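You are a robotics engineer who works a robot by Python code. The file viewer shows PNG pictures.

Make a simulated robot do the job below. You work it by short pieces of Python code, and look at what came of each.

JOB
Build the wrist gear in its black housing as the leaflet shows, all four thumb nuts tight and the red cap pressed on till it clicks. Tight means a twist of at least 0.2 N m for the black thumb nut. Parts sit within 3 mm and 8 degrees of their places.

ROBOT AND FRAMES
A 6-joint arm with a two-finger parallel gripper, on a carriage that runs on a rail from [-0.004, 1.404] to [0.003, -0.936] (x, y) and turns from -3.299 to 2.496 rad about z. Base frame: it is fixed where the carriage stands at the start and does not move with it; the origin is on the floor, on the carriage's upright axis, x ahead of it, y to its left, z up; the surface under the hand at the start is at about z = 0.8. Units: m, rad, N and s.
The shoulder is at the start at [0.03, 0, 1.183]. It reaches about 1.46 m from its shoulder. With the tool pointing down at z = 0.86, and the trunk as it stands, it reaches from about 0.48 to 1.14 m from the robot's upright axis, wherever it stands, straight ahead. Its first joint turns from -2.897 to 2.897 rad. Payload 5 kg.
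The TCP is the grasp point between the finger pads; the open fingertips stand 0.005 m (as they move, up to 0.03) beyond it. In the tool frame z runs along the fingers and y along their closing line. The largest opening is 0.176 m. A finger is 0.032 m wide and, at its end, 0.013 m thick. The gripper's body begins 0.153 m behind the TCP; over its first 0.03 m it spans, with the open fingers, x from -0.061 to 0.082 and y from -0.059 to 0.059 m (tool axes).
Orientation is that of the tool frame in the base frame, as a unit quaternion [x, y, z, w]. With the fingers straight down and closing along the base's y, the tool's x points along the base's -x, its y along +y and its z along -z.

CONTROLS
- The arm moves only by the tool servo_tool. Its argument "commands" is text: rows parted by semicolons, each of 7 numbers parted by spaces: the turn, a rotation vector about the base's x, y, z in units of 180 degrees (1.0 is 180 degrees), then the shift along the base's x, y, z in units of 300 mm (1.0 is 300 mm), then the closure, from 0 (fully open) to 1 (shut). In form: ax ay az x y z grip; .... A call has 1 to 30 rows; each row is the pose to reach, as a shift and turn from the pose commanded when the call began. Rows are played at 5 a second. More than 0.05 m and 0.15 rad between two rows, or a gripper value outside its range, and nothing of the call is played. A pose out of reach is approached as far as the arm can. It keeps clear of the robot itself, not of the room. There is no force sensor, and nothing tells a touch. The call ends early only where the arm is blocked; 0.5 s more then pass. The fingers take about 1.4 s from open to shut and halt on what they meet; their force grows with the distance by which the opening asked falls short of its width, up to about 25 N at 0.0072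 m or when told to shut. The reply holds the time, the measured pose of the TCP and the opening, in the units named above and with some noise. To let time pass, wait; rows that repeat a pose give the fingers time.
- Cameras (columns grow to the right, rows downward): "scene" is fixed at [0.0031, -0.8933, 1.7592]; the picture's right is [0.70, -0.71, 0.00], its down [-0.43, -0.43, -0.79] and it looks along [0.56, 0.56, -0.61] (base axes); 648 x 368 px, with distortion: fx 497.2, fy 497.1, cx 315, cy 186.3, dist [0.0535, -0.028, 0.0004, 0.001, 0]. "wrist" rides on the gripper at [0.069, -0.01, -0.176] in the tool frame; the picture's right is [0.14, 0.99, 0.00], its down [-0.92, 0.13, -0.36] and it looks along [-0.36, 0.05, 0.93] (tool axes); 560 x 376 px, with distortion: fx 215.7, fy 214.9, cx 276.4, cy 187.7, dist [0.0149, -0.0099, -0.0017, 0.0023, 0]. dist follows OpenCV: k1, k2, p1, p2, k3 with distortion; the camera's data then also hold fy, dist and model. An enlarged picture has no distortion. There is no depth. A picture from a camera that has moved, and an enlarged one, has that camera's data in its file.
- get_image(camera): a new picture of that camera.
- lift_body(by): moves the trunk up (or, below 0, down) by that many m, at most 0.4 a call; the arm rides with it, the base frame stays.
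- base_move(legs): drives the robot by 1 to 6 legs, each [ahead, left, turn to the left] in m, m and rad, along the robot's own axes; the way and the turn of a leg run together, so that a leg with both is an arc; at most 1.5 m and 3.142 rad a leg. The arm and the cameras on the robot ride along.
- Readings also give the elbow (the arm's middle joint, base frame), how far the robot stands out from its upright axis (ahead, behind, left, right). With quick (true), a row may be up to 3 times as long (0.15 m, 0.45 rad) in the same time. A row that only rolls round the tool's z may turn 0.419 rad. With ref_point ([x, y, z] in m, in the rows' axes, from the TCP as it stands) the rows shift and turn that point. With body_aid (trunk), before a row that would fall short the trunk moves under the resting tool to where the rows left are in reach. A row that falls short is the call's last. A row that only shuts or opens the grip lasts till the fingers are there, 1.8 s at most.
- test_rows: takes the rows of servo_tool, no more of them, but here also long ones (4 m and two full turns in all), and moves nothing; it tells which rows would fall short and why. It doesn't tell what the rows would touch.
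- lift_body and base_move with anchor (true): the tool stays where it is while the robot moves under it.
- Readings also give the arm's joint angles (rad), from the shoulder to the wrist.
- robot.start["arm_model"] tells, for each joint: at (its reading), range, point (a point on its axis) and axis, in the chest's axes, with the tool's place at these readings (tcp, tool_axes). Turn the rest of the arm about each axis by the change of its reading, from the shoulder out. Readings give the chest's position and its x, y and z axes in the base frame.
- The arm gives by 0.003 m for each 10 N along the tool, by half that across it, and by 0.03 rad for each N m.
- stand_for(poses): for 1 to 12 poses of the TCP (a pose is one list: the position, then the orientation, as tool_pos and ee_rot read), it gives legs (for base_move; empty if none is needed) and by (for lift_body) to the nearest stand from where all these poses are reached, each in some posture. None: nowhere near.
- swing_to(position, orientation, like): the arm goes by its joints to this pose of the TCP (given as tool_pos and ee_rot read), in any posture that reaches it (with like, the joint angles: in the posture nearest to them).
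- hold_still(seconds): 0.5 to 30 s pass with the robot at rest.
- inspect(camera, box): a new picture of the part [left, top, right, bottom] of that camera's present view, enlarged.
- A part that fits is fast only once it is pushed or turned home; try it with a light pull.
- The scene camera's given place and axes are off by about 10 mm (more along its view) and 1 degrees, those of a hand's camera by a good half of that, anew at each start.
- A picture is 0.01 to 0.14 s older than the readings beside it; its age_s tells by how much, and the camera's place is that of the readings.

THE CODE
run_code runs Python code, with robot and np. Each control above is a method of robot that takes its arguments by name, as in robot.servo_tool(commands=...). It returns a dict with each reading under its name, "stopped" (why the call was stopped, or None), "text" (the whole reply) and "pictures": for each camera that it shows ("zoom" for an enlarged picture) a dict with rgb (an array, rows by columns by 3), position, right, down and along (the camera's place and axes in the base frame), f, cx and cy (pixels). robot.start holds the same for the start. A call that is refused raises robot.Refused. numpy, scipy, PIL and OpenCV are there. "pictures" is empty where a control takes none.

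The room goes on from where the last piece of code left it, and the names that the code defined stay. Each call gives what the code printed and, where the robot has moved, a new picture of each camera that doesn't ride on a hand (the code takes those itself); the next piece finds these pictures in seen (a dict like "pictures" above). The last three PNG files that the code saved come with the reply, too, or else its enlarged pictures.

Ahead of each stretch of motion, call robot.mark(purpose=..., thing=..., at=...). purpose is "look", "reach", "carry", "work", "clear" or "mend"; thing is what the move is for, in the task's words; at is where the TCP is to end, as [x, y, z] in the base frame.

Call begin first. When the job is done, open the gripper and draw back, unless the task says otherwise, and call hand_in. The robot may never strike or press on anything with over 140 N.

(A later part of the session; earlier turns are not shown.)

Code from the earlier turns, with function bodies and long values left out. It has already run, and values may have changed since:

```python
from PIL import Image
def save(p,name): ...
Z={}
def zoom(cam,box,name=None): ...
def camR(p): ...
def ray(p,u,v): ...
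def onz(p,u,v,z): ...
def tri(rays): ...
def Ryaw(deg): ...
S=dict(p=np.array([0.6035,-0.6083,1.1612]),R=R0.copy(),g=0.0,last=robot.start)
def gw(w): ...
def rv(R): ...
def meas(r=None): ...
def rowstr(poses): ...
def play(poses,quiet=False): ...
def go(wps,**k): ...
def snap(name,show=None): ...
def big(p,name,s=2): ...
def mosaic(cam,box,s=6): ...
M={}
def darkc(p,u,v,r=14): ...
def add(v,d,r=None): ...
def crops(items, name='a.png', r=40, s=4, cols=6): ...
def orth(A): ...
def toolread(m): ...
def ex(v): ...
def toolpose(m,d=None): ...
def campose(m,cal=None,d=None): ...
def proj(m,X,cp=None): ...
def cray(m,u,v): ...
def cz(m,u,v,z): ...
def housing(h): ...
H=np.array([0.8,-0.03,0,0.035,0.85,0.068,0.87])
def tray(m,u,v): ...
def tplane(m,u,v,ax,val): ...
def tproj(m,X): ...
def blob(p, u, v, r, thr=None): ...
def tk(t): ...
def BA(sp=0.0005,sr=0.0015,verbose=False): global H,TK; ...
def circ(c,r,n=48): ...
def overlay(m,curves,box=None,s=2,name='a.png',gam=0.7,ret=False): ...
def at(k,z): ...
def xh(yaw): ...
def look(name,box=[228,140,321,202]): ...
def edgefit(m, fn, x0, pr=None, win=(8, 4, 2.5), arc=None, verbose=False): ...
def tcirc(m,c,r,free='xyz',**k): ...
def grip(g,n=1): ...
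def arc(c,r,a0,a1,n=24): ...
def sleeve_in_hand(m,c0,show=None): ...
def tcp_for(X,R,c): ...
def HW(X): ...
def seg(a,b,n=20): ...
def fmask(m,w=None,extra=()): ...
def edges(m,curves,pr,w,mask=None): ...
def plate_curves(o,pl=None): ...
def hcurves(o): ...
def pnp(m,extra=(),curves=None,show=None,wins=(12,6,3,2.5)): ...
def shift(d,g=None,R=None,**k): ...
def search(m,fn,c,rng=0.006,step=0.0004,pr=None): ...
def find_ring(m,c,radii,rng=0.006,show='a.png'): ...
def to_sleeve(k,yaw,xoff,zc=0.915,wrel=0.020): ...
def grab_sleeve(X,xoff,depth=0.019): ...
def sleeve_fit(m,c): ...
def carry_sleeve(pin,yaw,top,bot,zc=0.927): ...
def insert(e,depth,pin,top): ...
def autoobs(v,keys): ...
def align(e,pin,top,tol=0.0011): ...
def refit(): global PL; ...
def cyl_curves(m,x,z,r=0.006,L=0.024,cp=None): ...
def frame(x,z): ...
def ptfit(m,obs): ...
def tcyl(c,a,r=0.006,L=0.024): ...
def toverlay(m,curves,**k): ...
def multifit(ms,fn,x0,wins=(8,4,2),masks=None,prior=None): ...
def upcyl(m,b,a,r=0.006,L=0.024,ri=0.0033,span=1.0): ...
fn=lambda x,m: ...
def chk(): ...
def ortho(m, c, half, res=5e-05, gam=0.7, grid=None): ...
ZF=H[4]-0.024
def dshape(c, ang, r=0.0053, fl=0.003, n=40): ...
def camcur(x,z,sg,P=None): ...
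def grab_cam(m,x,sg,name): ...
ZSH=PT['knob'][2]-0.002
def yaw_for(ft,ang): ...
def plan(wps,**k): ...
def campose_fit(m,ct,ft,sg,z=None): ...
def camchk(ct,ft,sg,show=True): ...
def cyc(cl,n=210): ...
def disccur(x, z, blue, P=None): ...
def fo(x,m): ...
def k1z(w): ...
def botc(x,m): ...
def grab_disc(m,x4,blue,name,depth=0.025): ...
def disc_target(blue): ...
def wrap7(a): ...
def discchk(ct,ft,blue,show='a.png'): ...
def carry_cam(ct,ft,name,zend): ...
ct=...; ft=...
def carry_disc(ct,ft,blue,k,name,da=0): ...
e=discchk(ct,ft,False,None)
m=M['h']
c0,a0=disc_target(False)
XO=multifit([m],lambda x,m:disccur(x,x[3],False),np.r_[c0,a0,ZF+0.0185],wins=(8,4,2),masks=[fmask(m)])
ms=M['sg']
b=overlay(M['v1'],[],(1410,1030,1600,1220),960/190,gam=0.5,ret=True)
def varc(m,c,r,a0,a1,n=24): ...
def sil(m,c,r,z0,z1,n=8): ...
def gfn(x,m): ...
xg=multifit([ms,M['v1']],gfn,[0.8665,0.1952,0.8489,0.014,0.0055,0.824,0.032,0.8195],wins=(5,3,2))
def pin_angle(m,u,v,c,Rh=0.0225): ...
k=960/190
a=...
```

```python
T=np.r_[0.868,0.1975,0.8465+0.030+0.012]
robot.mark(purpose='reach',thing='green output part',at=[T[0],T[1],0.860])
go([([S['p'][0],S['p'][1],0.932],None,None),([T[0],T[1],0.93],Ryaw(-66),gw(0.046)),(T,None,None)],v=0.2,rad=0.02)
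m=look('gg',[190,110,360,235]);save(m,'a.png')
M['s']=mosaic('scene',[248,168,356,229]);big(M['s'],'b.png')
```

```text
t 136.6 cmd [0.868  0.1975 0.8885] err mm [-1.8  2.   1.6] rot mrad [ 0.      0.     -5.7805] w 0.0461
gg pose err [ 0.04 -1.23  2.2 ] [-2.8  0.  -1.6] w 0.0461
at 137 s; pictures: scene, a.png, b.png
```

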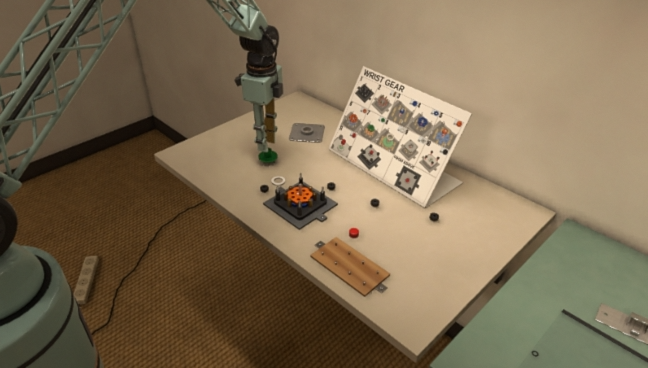

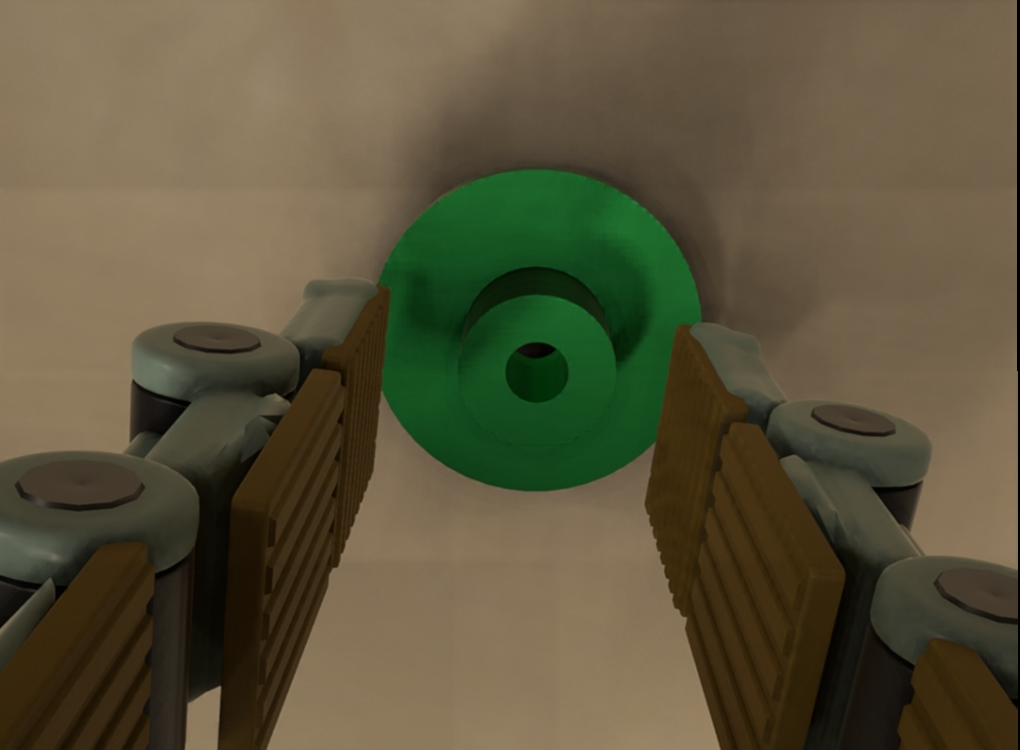

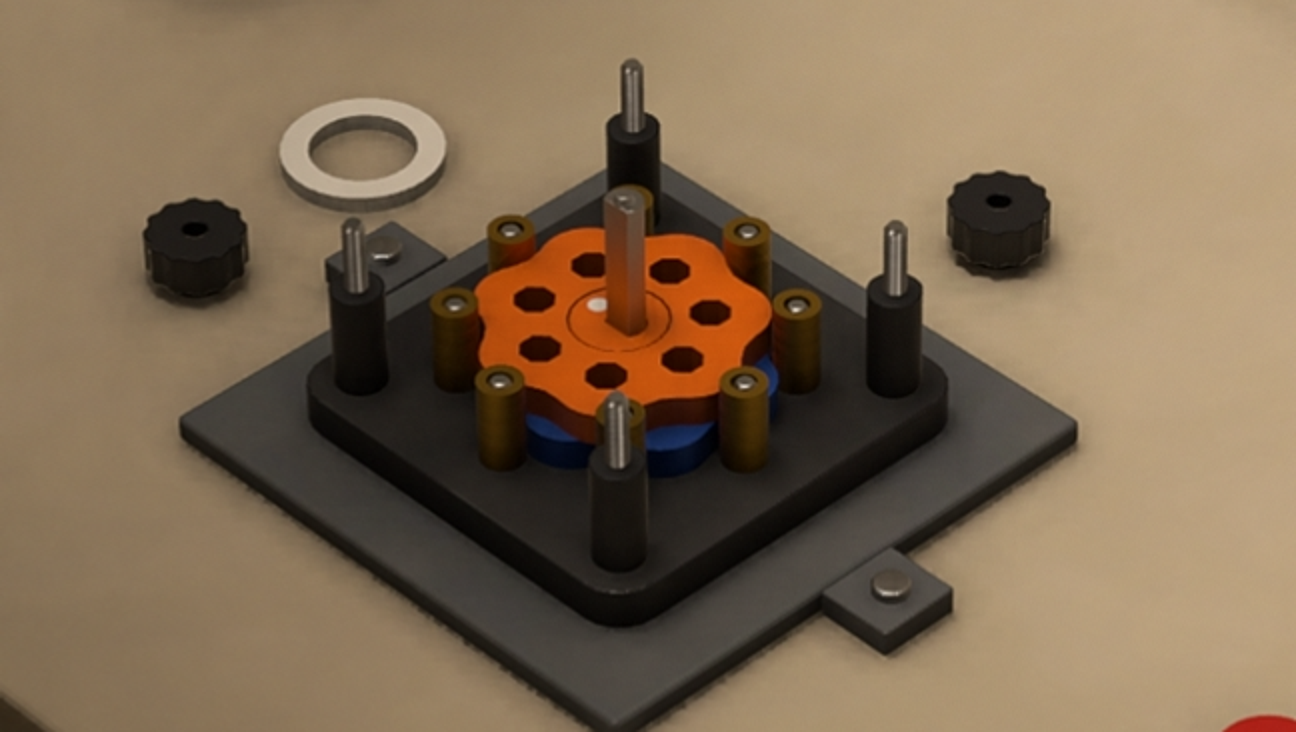

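```python
def gfn2(x,m):
    if m['cam']=='wrist' and m is not M['v1']:
        c=x[:2];zt,rh,rb,zf,rf,zb=x[2:8]
        return [varc(m,np.r_[c,zt],rh,-80,80,30),circ(np.r_[c,zt],rb,30),varc(m,np.r_[c,zf],rf,60,300,60),varc(m,np.r_[c,zf],rh,-60,60,20),varc(m,np.r_[c,zb],rb,130,230,12)]
    return gfn(x,m)
m=M['gg'];xw=multifit([m],lambda x,m:gfn2(np.r_[x,xg[2:]],m),xg[:2],wins=(14,7,3,2),masks=[fmask(m)]);print(xw)
def gj(x,mm): return gfn2(np.r_[x[:2]+(x[8:10] if mm is m else 0),x[2:8]],mm)
xg2=multifit([m,M['sg'],M['v1']],gj,np.r_[xg,xw-xg[:2]],wins=(4,2),masks=[fmask(m),None,None],prior=lambda x:x[8:10]/0.0005);print(xg2)
overlay(m,gj(xg2,m),(350,140,730,520),2.5,'b.png',gam=0.5)
for u,v in [(310,760),(513,780),(684,720)]: a,z=pin_angle(M['sg'],240+u/6,100+v/6,xg2[:2]);print(a,a%(360/7),z)
G=xg2[2:8].copy();p,R=toolpose(m);Xg=np.r_[xg2[:2]+xg2[8:10],G[0]]
T=Xg-R@[0,0,0.014];robot.mark(purpose='reach',thing='green output part',at=T.tolist())
shift(T-p,v=0.07,g=gw(0.040));grip(1.0)
m=look('g',[210,125,340,215]);p,R=toolpose(m)
def gin(x,m,zt): 
    dz=zt-G[0];return gfn2(np.r_[x[:2],G[0]+dz,G[1],G[2],G[3]+dz,G[4],G[5]+dz],m)
x=multifit([m],lambda x,m:gin(x,m,x[2]),Xg,wins=(10,5,3,2),masks=[fmask(m)]);gt=R.T@(x-p);print(x,gt*1e3);overlay(m,gin(x,m,x[2]),None,1.8,gam=0.5)
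M['sg2']=mosaic('scene',[215,125,323,186]);overlay(M['sg2'],[],(240,100,400,260),6,'c.png',gam=0.5);Rg=R.copy()
```

```text
multifit n 125 med 0.91
[0.8702 0.1978]
multifit n 483 med 0.26
[ 0.8684  0.1982  0.8464  0.0139  0.0055  0.8236  0.0318  0.8184  0.0018 -0.0003]
187.35333948871315 33.067625202998855 0.8064055060319949
238.94362797317513 33.2293422588894 0.8071161232186507
289.23295894195735 32.090101799100196 0.8055914420553719
t 138.1 cmd [0.8701 0.1992 0.8582] err mm [ 1.0145  0.9433 -0.693 ] rot mrad [ 0.5011  4.4432 -3.0127] w 0.0395
t 138.9 cmd [0.8701 0.1992 0.8582] err mm [ 0.9145  0.9433 -0.593 ] rot mrad [ 0.5011  4.4432 -3.0127] w 0.0279
g pose err [ 2.46 -0.16 -0.99] [-2.   3.8 -2. ] w 0.0279
multifit n 93 med 0.24
[0.8717 0.2002 0.8445] [ 1.4519 -0.2086 12.7352]
at 139 s; pictures: scene, b.png, a.png, c.png
```

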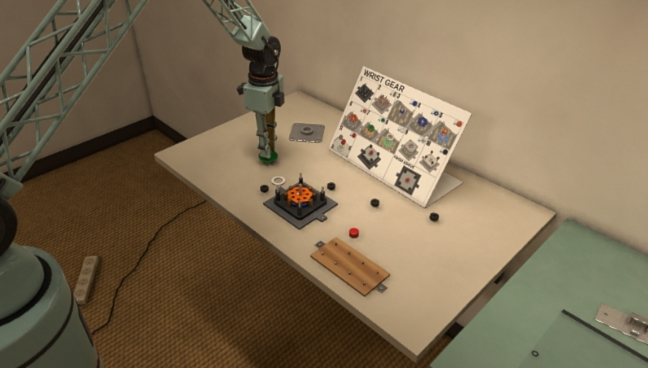

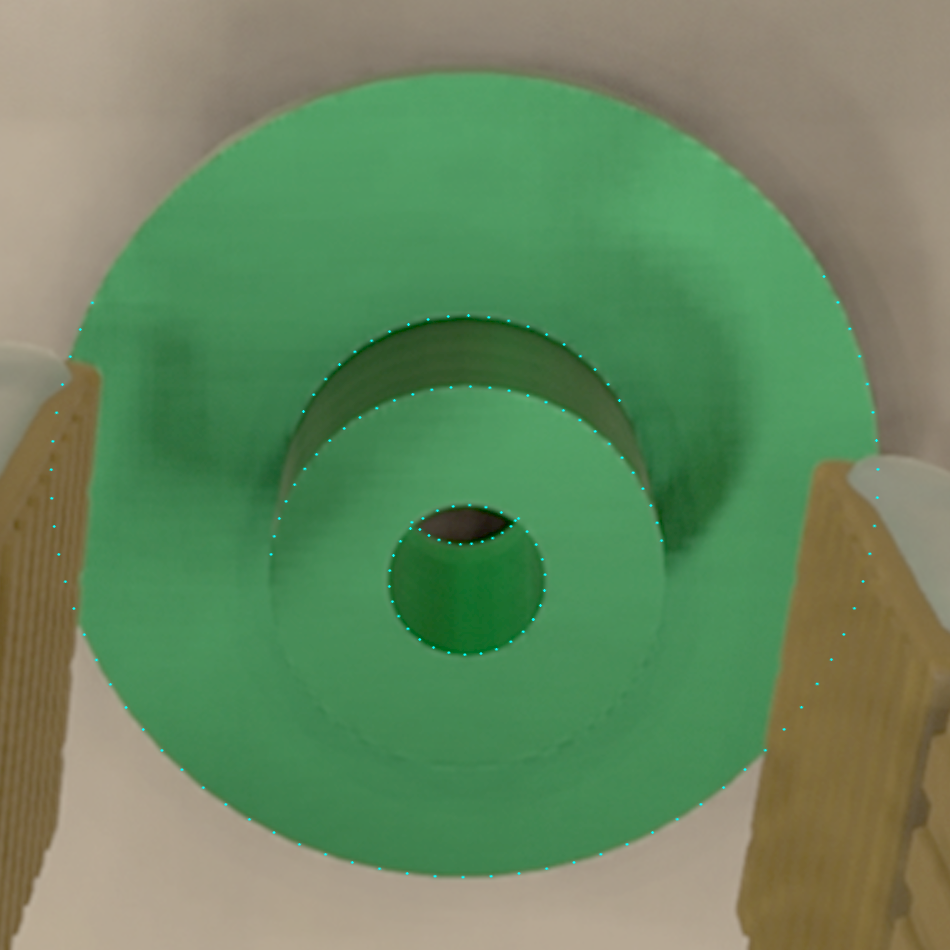

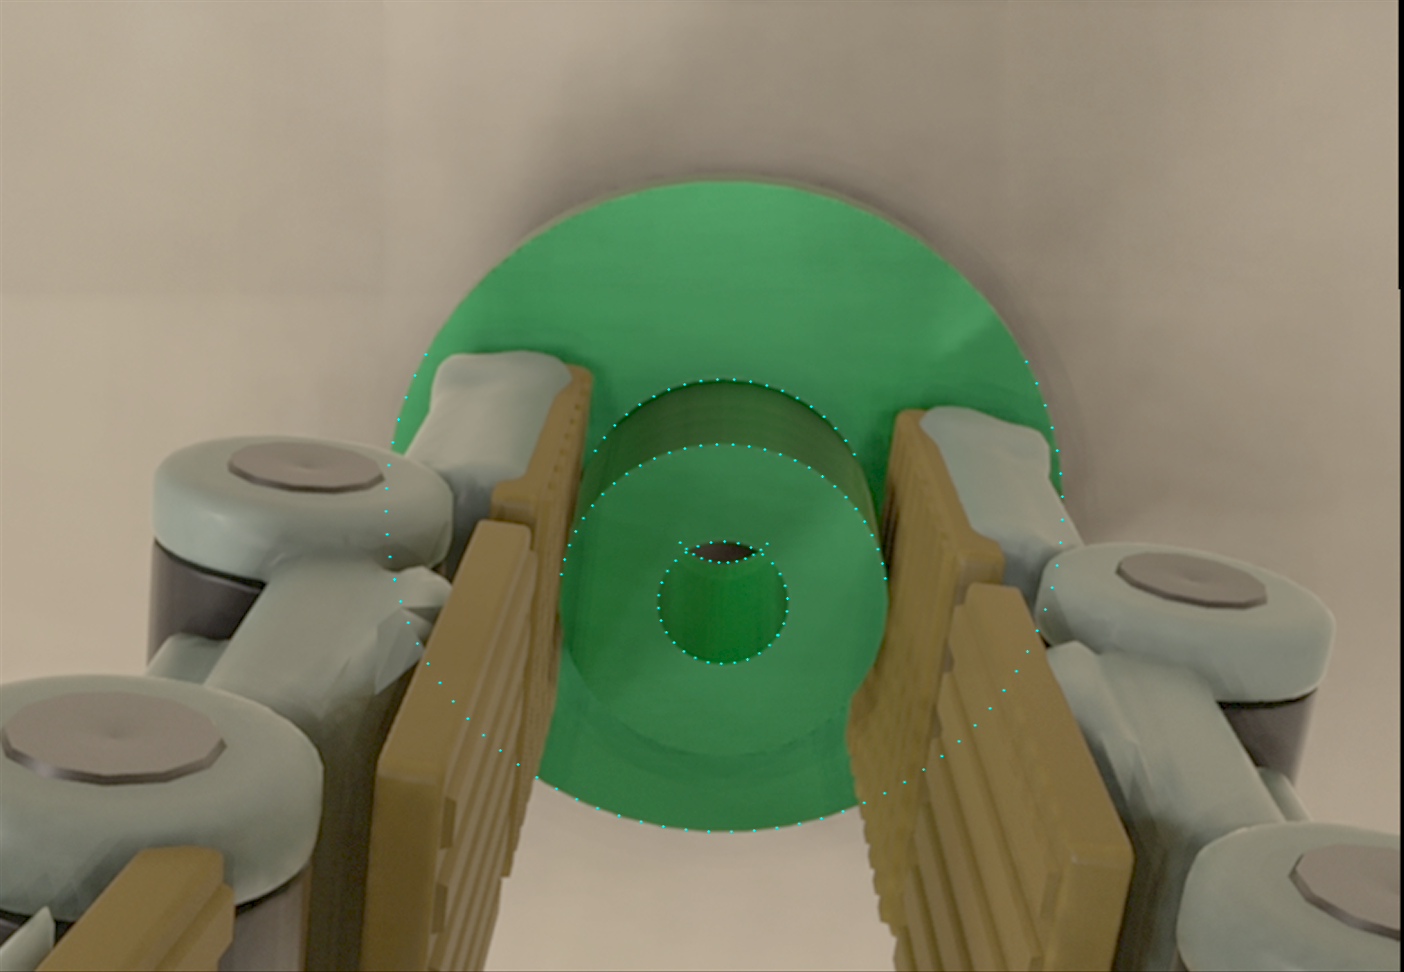

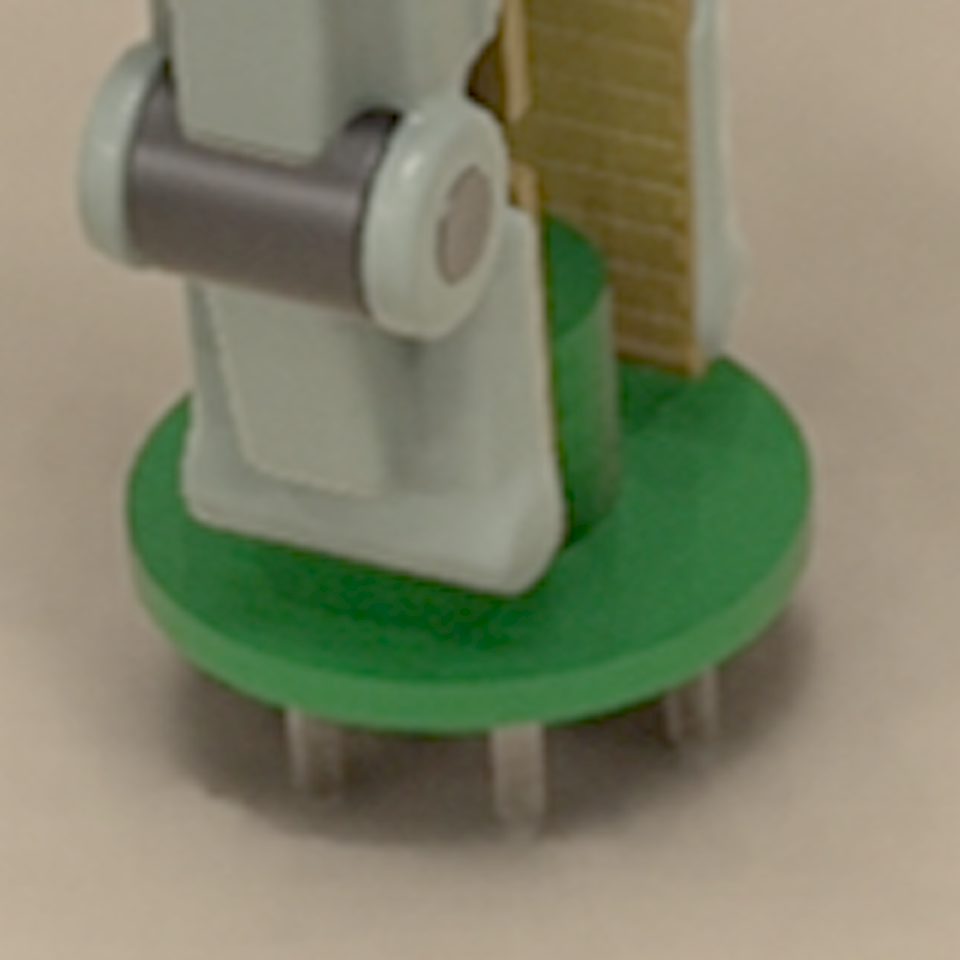

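```python
pa=np.radians(32.9);pt_=Rg.T@np.array([np.cos(pa),np.sin(pa),0]);HB=G[0]-G[5];gb=gt+Rg.T@[0,0,-HB]
PTARG=H[2]+np.radians(270-5*360/7-0.9);print(np.degrees(PTARG))
yw=yaw_for(pt_,PTARG);R=Ryaw(yw);T=np.r_[H[:2],ZSH+0.005]-R@gb-[0.0006,-0.001,0];print(yw,T,gb)
robot.mark(purpose='carry',thing='green output part',at=[T[0],T[1],XO[3]+gb[2]])
go([([S['p'][0],S['p'][1],0.955],None,None),([T[0],T[1],0.955],R,None),(T,None,None)],v=0.18,rad=0.018)
def gpins(c,zb,ang,m,rp=0.0023):
    o=campose(m)[0];az=np.arctan2(o[1]-c[1],o[0]-c[0]);out=[]
    for k in range(7):
        a=ang+k*2*np.pi/7;dd=abs((a-az+np.pi)%(2*np.pi)-np.pi)
        if dd<1.05: out+=sil(m,np.r_[c[:2]+0.0225*np.array([np.cos(a),np.sin(a)]),0],rp,zb-0.0155,zb-0.0095-0.003*dd,6)
    return out
def greenchk(show=True):
    m=look('h',[150,95,400,270]);p,R=pnp(m,extra=[circ(gt+[0,0,h],0.034) for h in (0.022,0.028)]+[circ(gt,0.016)]);ms=mosaic('scene',[248,150,356,211]);M['s']=ms
    c=p+R@gt;f=R@pt_;a0=np.arctan2(f[1],f[0])
    def fn(x,mm):
        if mm is m: return gin(x,m,x[2])
        return [varc(mm,np.r_[x[:2],x[2]-HB],G[4],-70,70,30),varc(mm,np.r_[x[:2],x[2]-G[0]+G[3]],G[4],-110,110,40)]
    x=multifit([m,ms],fn,c,wins=(6,3,2),masks=[fmask(m),None])
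    e=np.r_[x[:2]+(R@(gb-gt))[:2]-H[:2],x[2]-HB-ZSH];print('offset',(e*1e3).round(2),'in hand',(R.T@(x-p)*1e3).round(2),'pin angle err',np.degrees(wrap7(a0-PTARG)).round(2))
    if show:
        overlay(m,fn(x,m),(450,200,1050,750),1.6,'a.png',gam=0.5)
        overlay(ms,fn(x,ms)+gpins(x,x[2]-HB,a0,ms),(225,130,405,330),6,'b.png',gam=0.5)
    return e,x,a0
e,x,a0=greenchk()
```

```text
12.256580234429117
-86.75893088014676 [ 0.7882 -0.0451  0.922 ] [ 0.0015 -0.0001  0.0407]
t 142.0 cmd [ 0.7882 -0.0451  0.922 ] err mm [-0.4312  1.0757  0.2401] rot mrad [ 1.5342 -4.2026  4.2773] w 0.0279
h pose err [ 1.06 -0.45  0.79] [ 0.2 -2.8  5.6] w 0.0279
pnp n 290 med 0.31 d [-0.3  -0.23 -0.07 -0.03  1.05 -0.43] true-cmd [ 0.77 -0.68  0.72] [ 0.2 -1.7  5.2]
multifit n 162 med 0.27
offset [0.33 0.16 5.18] in hand [ 1.28 -0.12 13.28] pin angle err 0.3
at 142 s; pictures: scene, a.png, b.png
```

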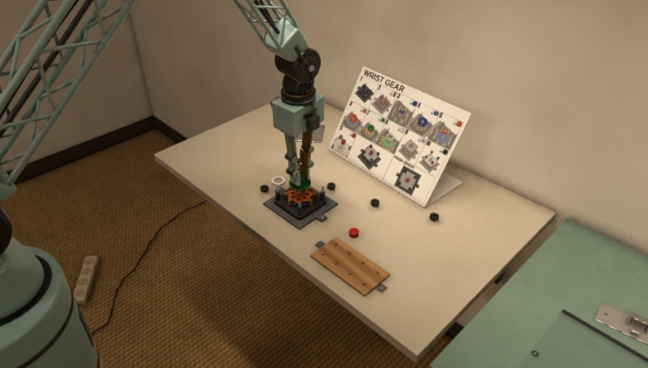

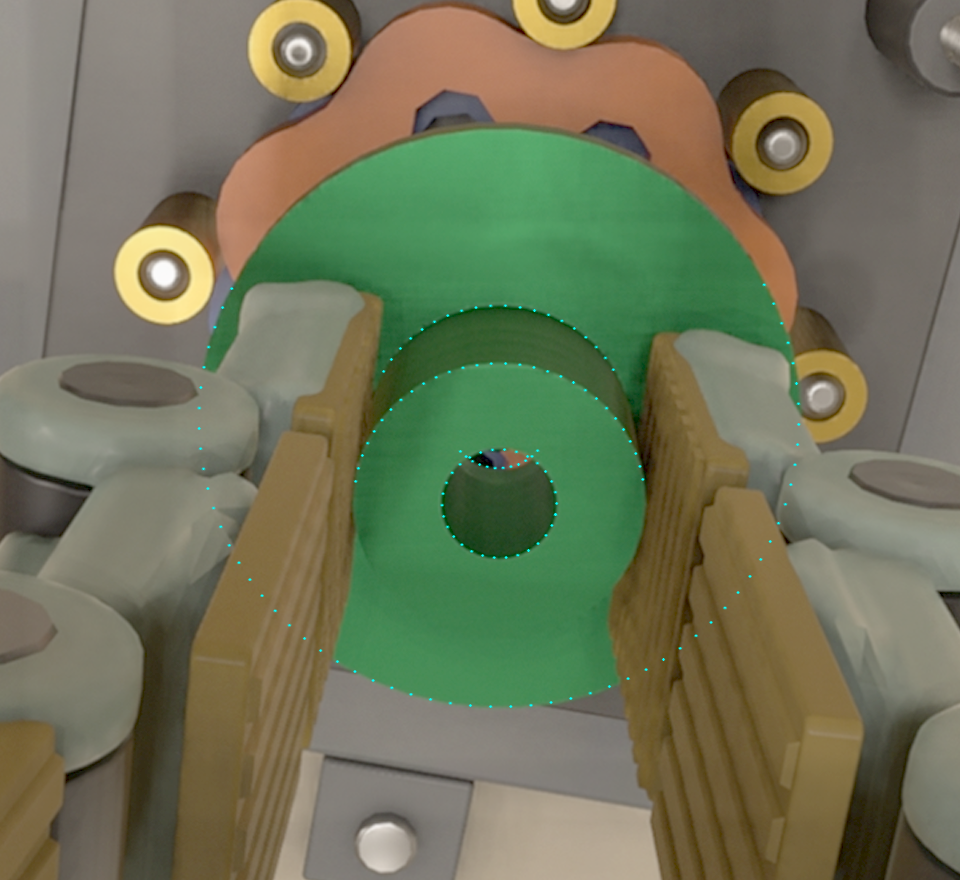

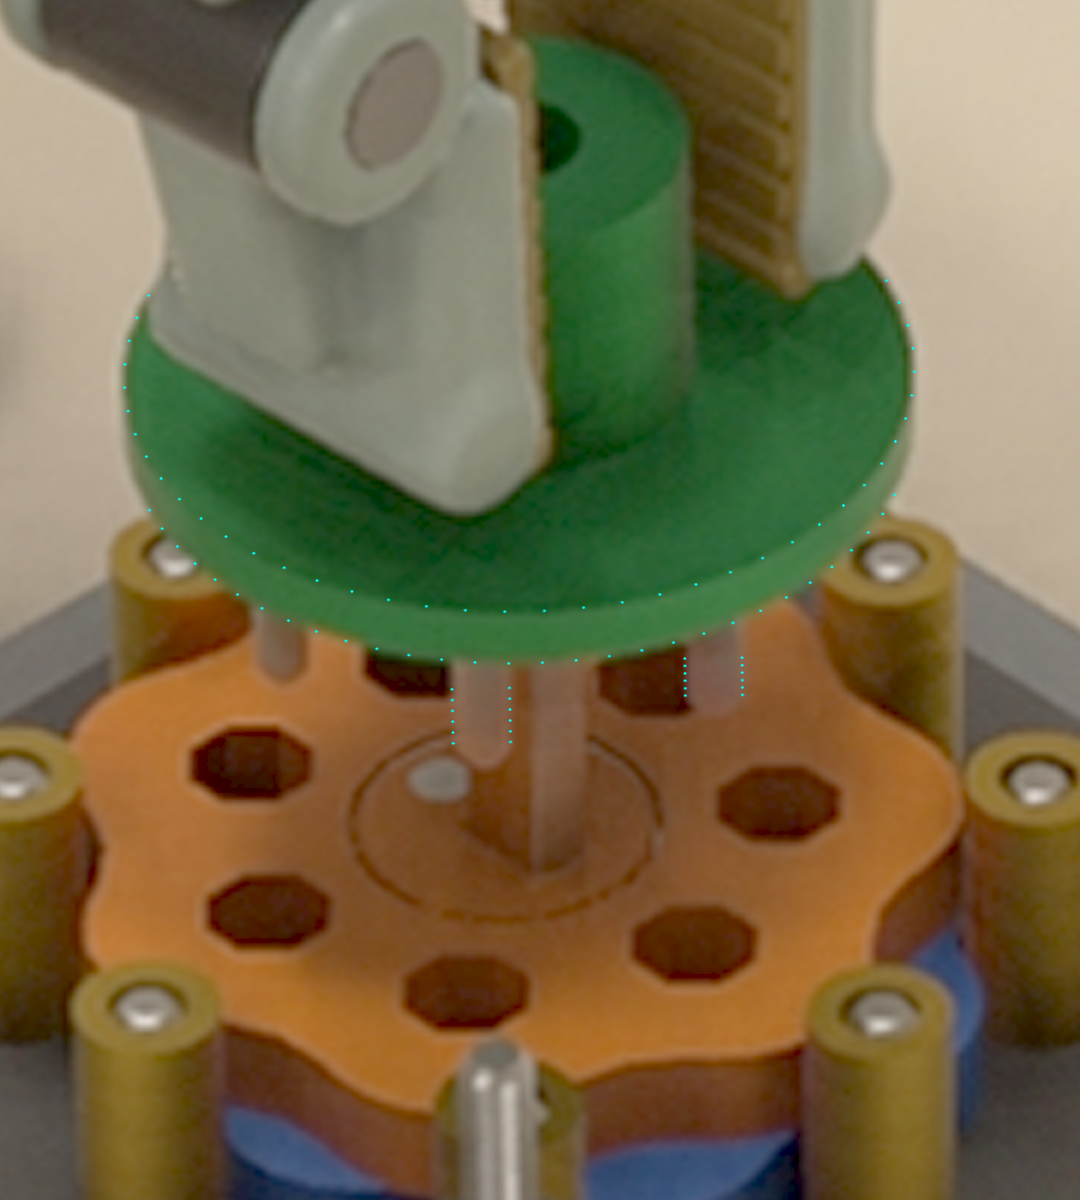

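```python
gt=toolpose(M['h'])[1].T@(x-toolpose(M['h'])[0]);gb=gt+Rg.T@[0,0,-HB]
shift([0,0,-0.0085],v=0.02);e,x,a0=greenchk()
```

```text
t 143.4 cmd [ 0.7882 -0.0451  0.9135] err mm [0.7688 0.1757 0.7401] rot mrad [ 4.3626 -4.1226  4.2773] w 0.0279
h pose err [ 0.43 -0.89 -0.7 ] [-0.  -2.6  5.5] w 0.0279
pnp n 283 med 0.47 d [-0.19 -0.33  0.9   0.42 -0.16 -0.08] true-cmd [ 0.24 -1.23  0.21] [ 0.4 -2.8  5.4]
multifit n 159 med 0.27
offset [-0.19 -0.26 -3.43] in hand [ 1.4  -0.15 12.87] pin angle err 0.31
at 143 s; pictures: scene, a.png, b.png
```

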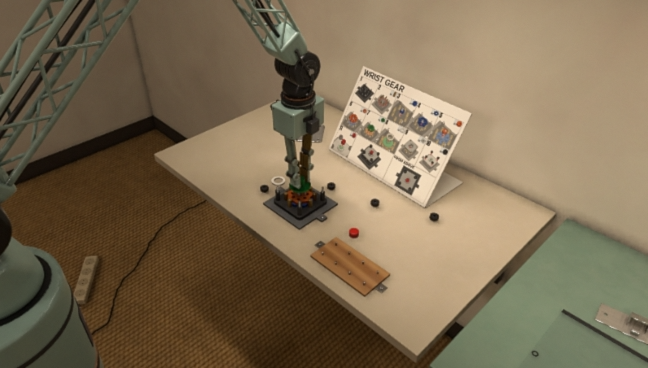

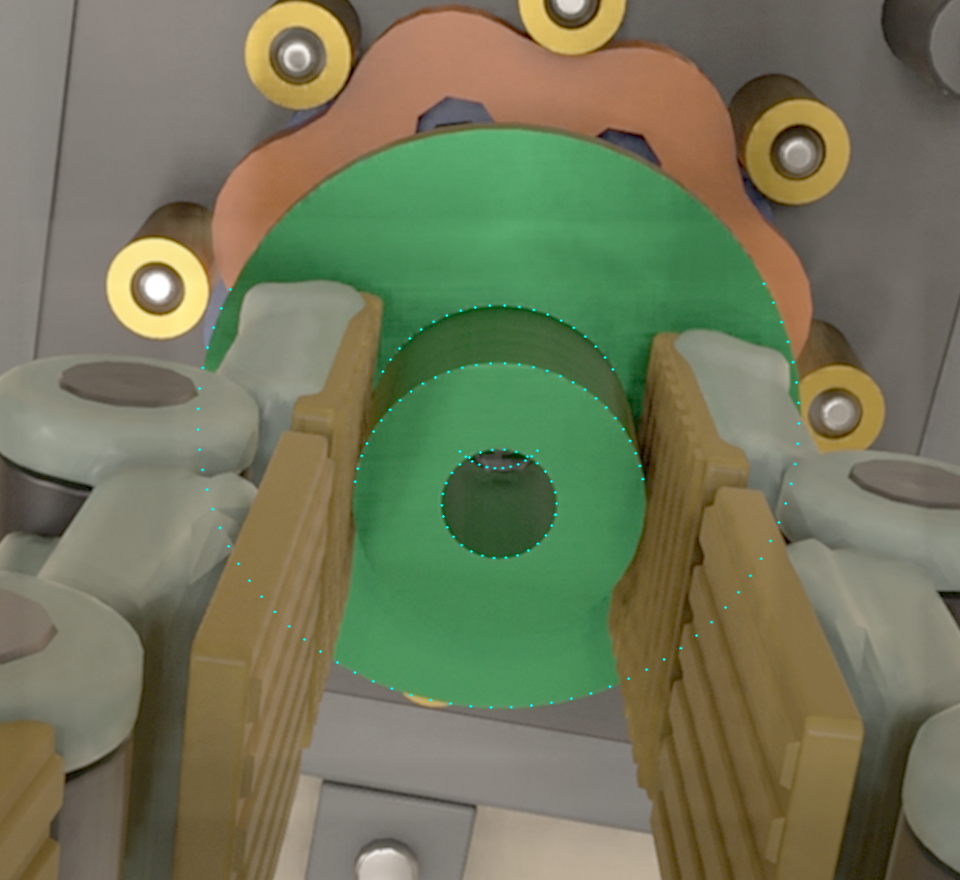

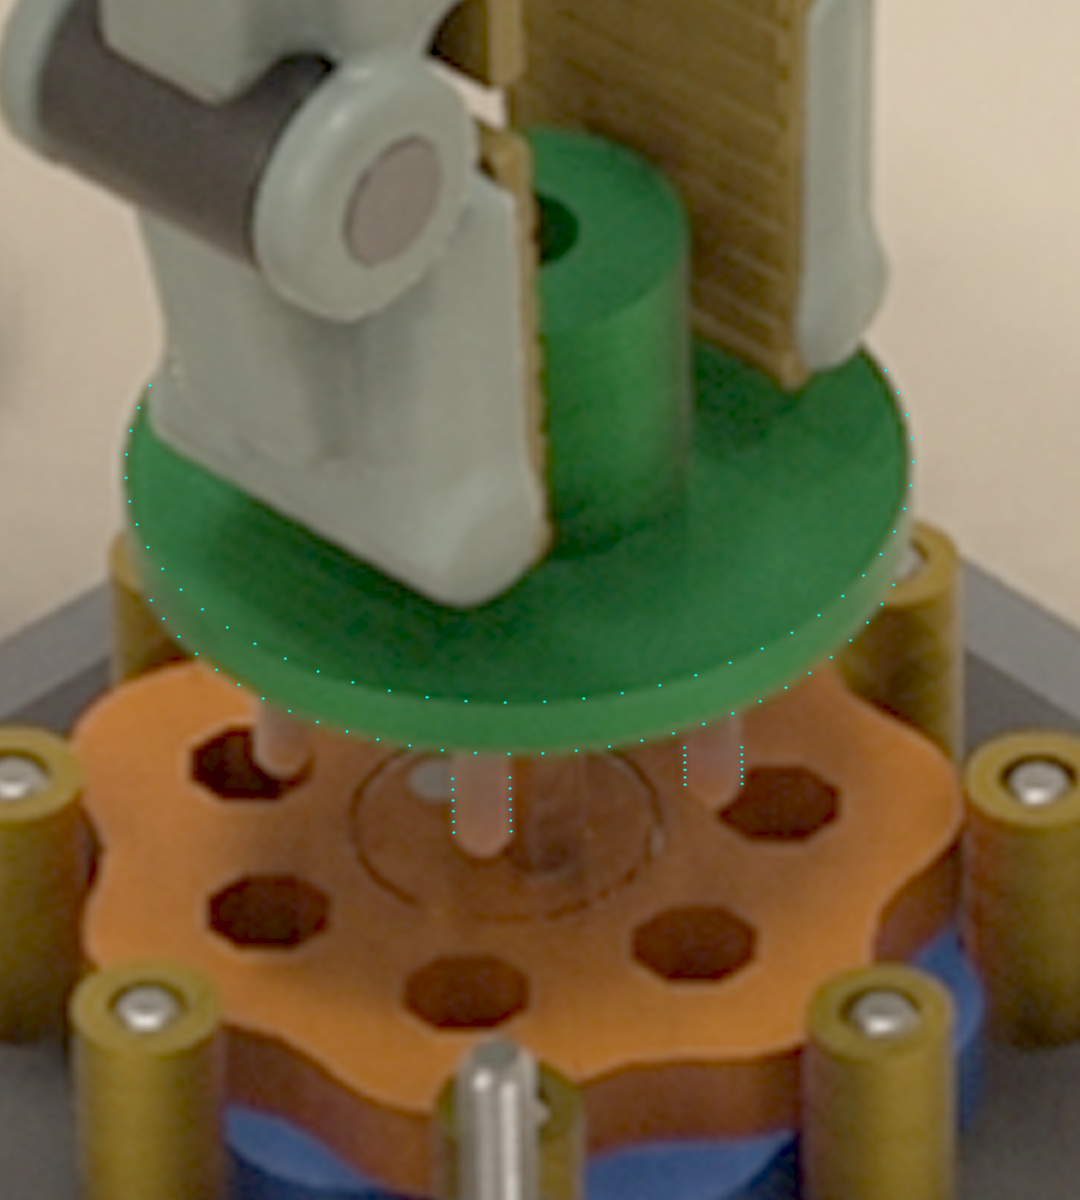

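```python
z0=e[2];shift([0.0001,0.0003,-0.020],v=0.035);e,x,a0=greenchk();print('went',(z0-e[2])*1e3)
if z0-e[2]>0.0187:
    z0=e[2];shift([0,0,-0.0085],v=0.02);e,x,a0=greenchk();print('went',(z0-e[2])*1e3,'gap',(e[2]+ZSH-XO[3])*1e3)
```

```text
t 144.7 cmd [ 0.7883 -0.0448  0.8935] err mm [-0.2312  0.5757 -1.4599] rot mrad [ 2.9084 -2.7484  4.2773] w 0.0279
h pose err [-0.16 -2.29 -0.07] [-0.6 -1.8  6.4] w 0.0279
pnp n 277 med 0.48 d [ 0.47  0.68  0.01  0.83  0.09 -0.25] true-cmd [ 0.31 -1.61 -0.05] [ 0.2 -1.7  6.2]
multifit n 152 med 0.27
offset [ -0.06  -0.38 -23.84] in hand [ 1.37 -0.15 13.02] pin angle err 0.35
went 20.415998834144467
t 145.9 cmd [ 0.7883 -0.0448  0.885 ] err mm [-0.3312  0.2757 -0.2599] rot mrad [ 1.4542 -1.3742  4.2773] w 0.0279
h pose err [ 1.28 -1.25  0.2 ] [-1.5 -2.3  5.6] w 0.0279
pnp n 276 med 0.50 d [-0.15  0.28  0.53  0.97  0.3   0.29] true-cmd [ 1.13 -0.97  0.73] [-0.5 -2.   5.9]
multifit n 148 med 0.26
offset [  0.77   0.23 -31.55] in hand [ 1.37 -0.15 13.01] pin angle err 0.34
went 7.706422892370668 gap 5.429317342889983
at 146 s; pictures: scene, a.png, b.png
```

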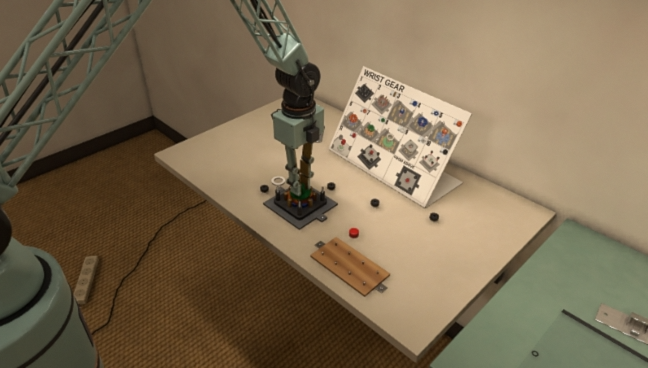

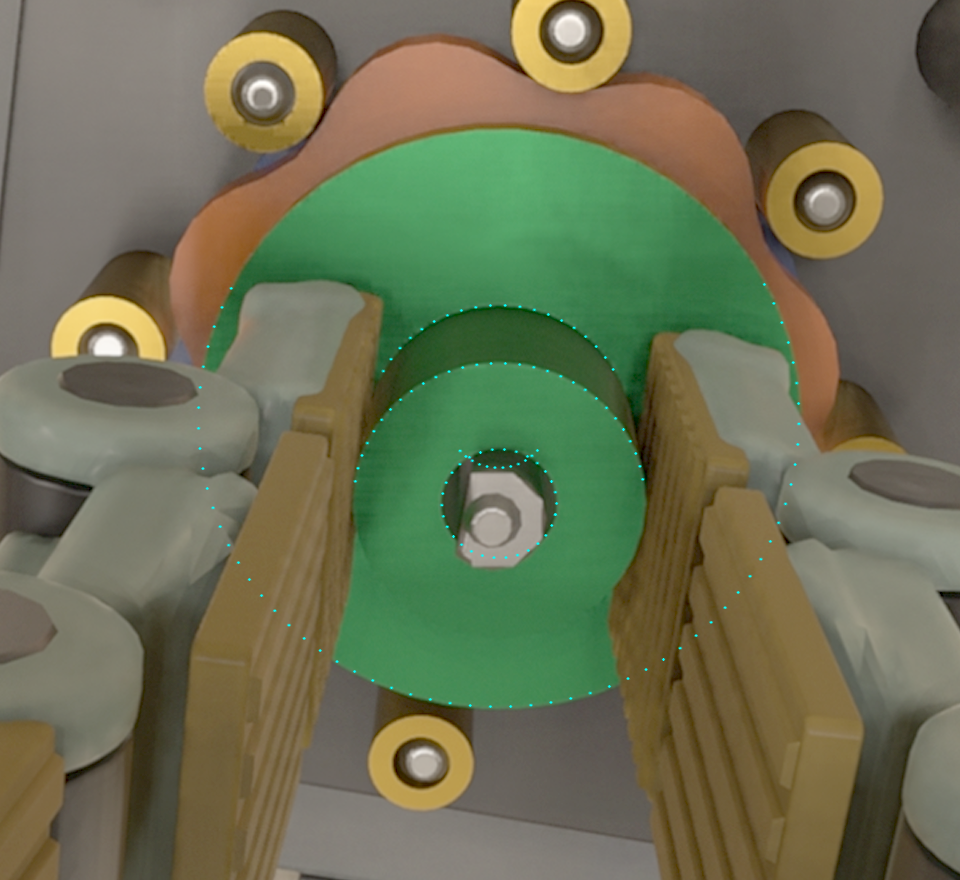

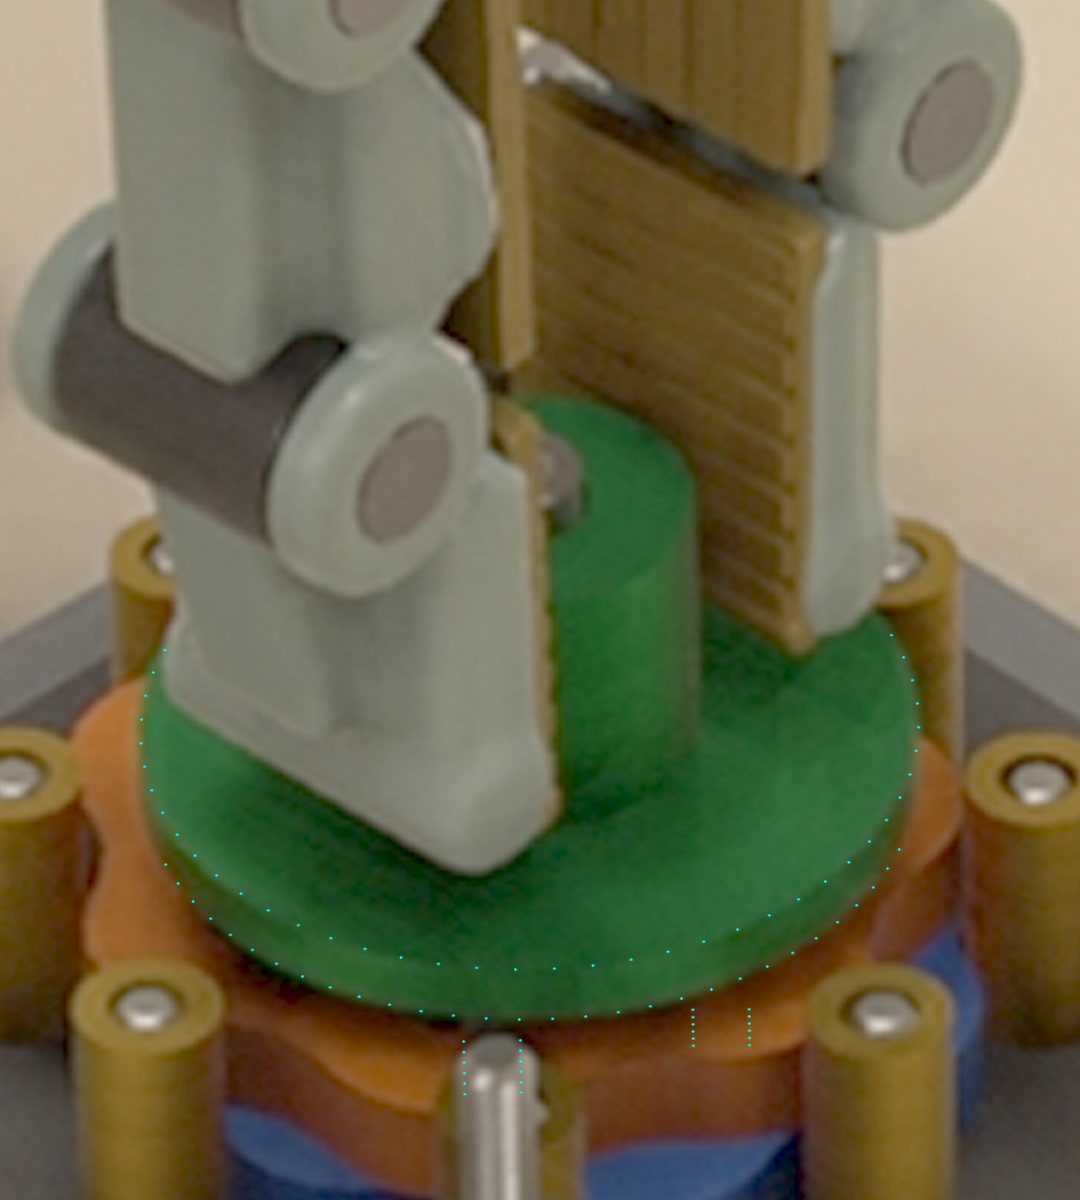

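```python
z0=e[2];shift([-0.0003,0,-0.0054],v=0.02);e,x,a0=greenchk();print('went',(z0-e[2])*1e3,'gap',(e[2]+ZSH-XO[3])*1e3)
def wfn(x,m):
    c=x[:2];zt,ro,ri,zb=x[2:6];return [circ(np.r_[c,zt],ro,60),circ(np.r_[c,zt],ri,48),varc(m,np.r_[c,zb],ro,-50,50,16),varc(m,np.r_[c,zb],ri,130,230,12)]
w0=cz(M['v2'],1122,1208,0.805)
xw=multifit([M['v2'],M['v1'],M['sc10'],M['h2'] if 'h2' in M else M['s']],wfn,np.r_[w0,0.022,0.0145,0.801],wins=(5,3,2));print(xw)
u,v=proj(M['v2'],xw[:3]);overlay(M['v2'],wfn(xw,M['v2']),(u-90,v-80,u+90,v+70),4,'c.png')
```

```text
t 147.0 cmd [ 0.788  -0.0448  0.8796] err mm [ 0.2688 -0.5243 -1.0599] rot mrad [ 1.6142 -7.031   4.2773] w 0.0279
h pose err [-0.73 -1.87 -0.24] [-1.  -1.8  5.3] w 0.0279
pnp n 276 med 0.43 d [ 0.98  0.69  0.45  1.2  -0.73  0.41] true-cmd [ 0.25 -1.18  0.21] [ 0.2 -2.5  5.7]
multifit n 149 med 0.48
offset [ -0.38   0.15 -37.15] in hand [ 1.47 -0.14 12.7 ] pin angle err 0.33
went 5.6047730305835985 gap -0.1754556876936153
multifit n 513 med 0.23
[0.8172 0.0886 0.806  0.022  0.0144 0.8013]
at 147 s; pictures: scene, a.png, b.png, c.png
```

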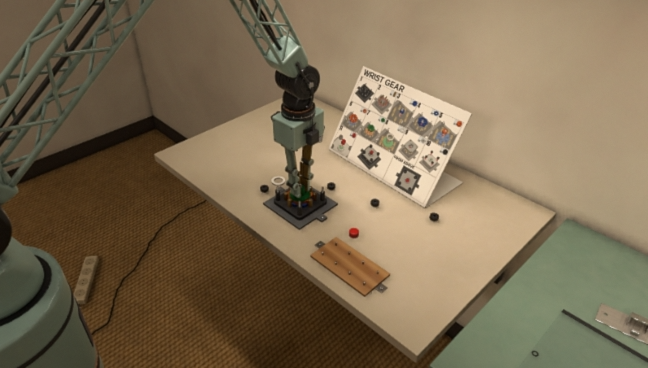

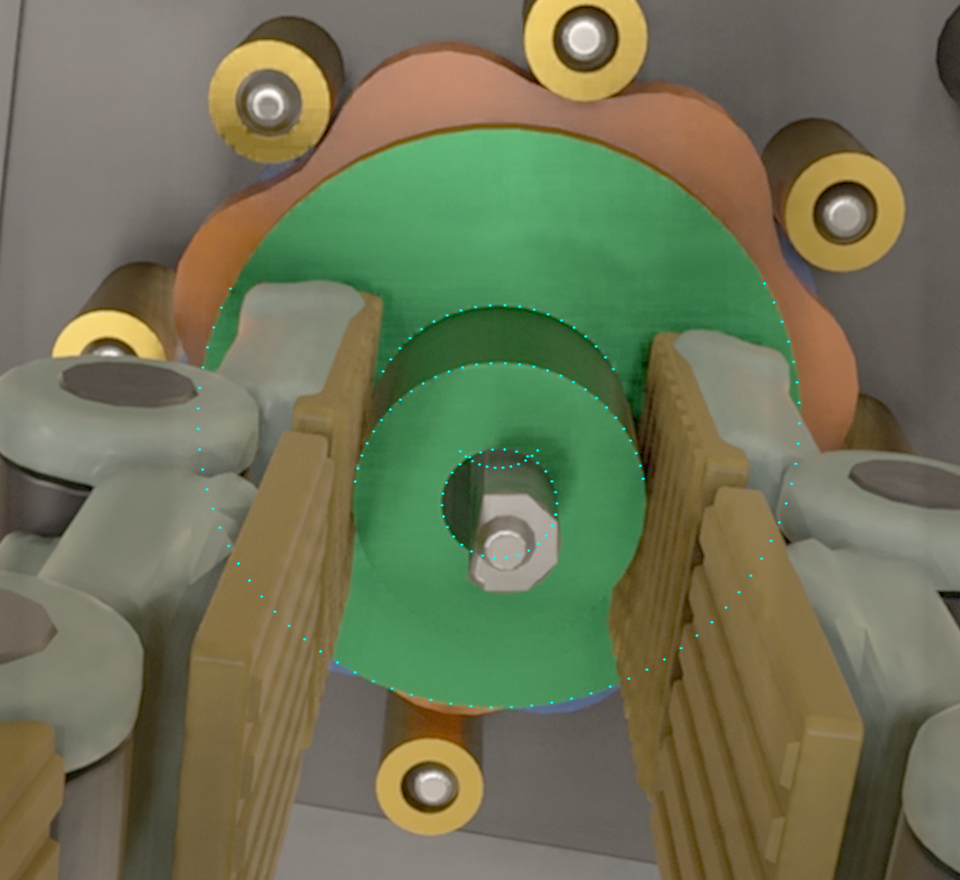

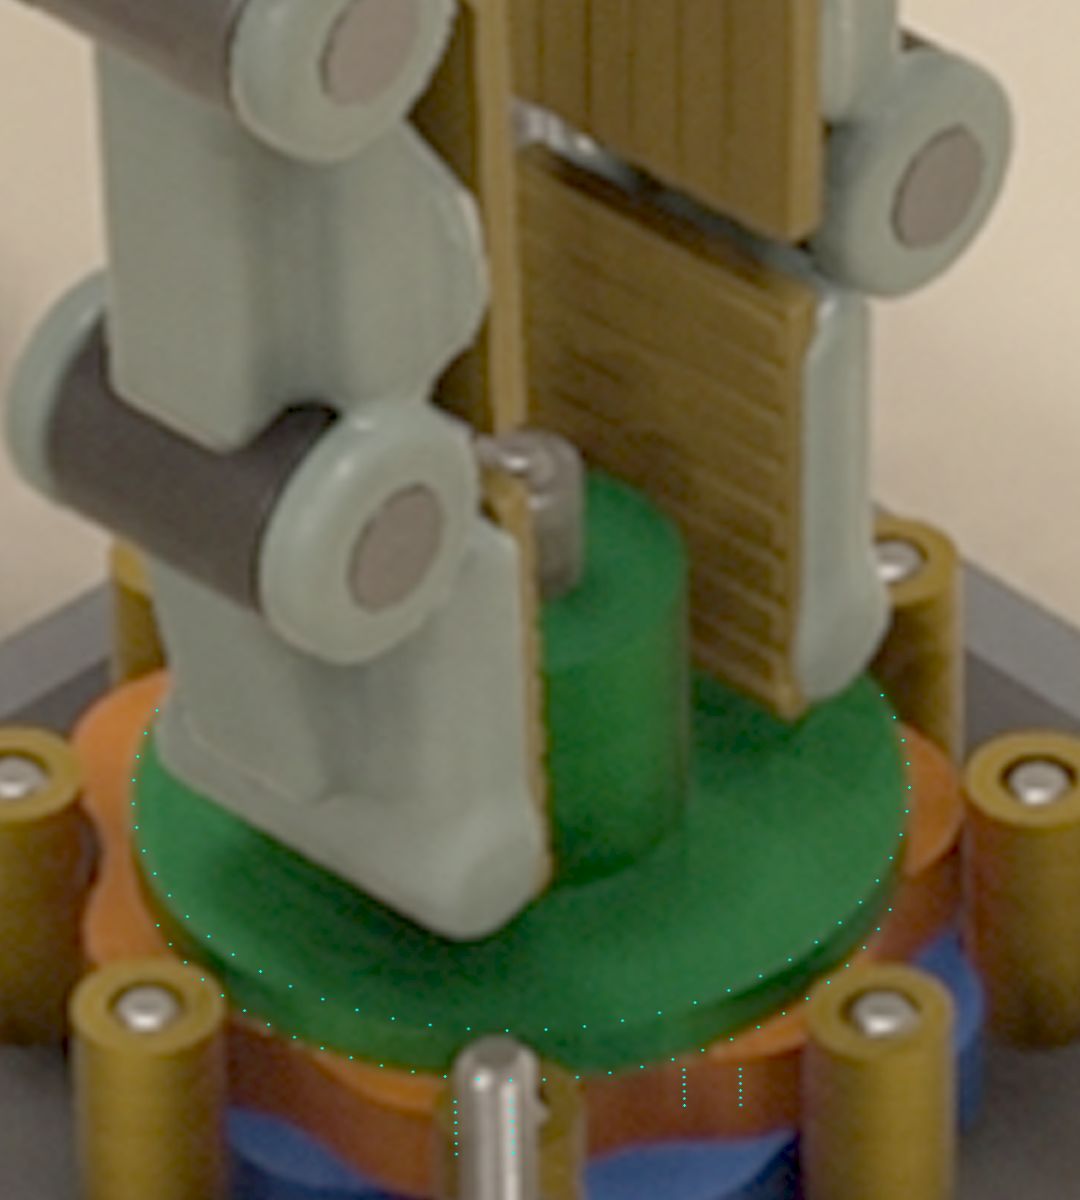

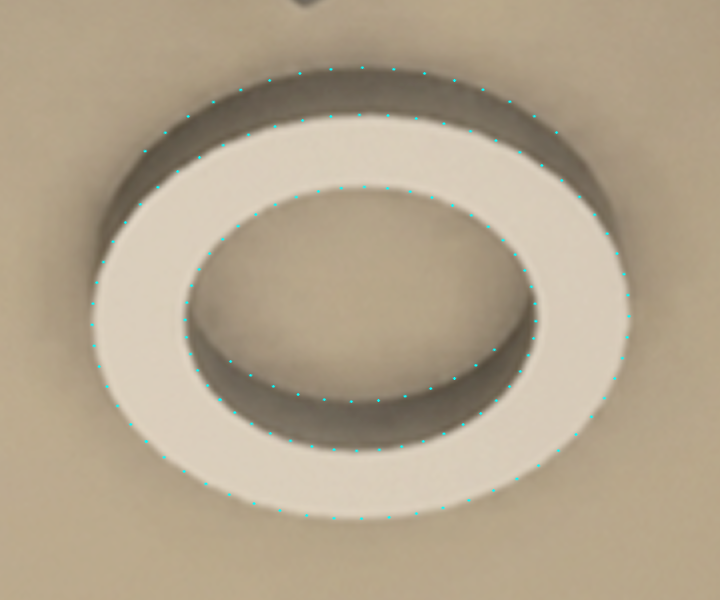

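```python
GH=x.copy();print('hub top',GH)
robot.mark(purpose='clear',thing='green output part',at=[S['p'][0],S['p'][1],0.92])
play([(S['p'],S['R'],gw(0.036))],quiet=True)
T=np.r_[xw[:2],xw[2]+0.0255+0.020]
robot.mark(purpose='reach',thing='white washer',at=(T-[0,0,0.02]).tolist())
go([([S['p'][0],S['p'][1],0.93],None,None),([T[0],T[1],0.925],Ryaw(-105),gw(0.06)),(T,None,None)],v=0.2,rad=0.02)
def wmod(x,m): return wfn(np.r_[x[:3],xw[3],xw[4],x[2]-0.0047],m)
m=look('gw',[190,115,360,220]);c1,sc_,md=search(m,lambda c:wmod(c,m)[:2],xw[:3],0.006)
x=multifit([m],lambda x,m:wmod(x,m)[:2],c1,wins=(4,2),masks=[fmask(m)]);print(x,sc_/md);overlay(m,wmod(x,m),None,1.2)
M['s']=mosaic('scene',[248,168,356,229]);big(M['s'],'b.png')
```

```text
hub top [ 0.7881 -0.0445  0.8671]
t 150.0 cmd [0.8172 0.0886 0.8515] err mm [-0.0678 -0.0756 -0.6473] rot mrad [-1.2179  1.5872  3.6141] w 0.0598
gw pose err [-0.9  -1.76 -0.34] [-0.7  3.6  1.6] w 0.0598
multifit n 110 med 0.29
[0.8165 0.0884 0.8052] 4.230288520784196
at 150 s; pictures: scene, a.png, b.png
```

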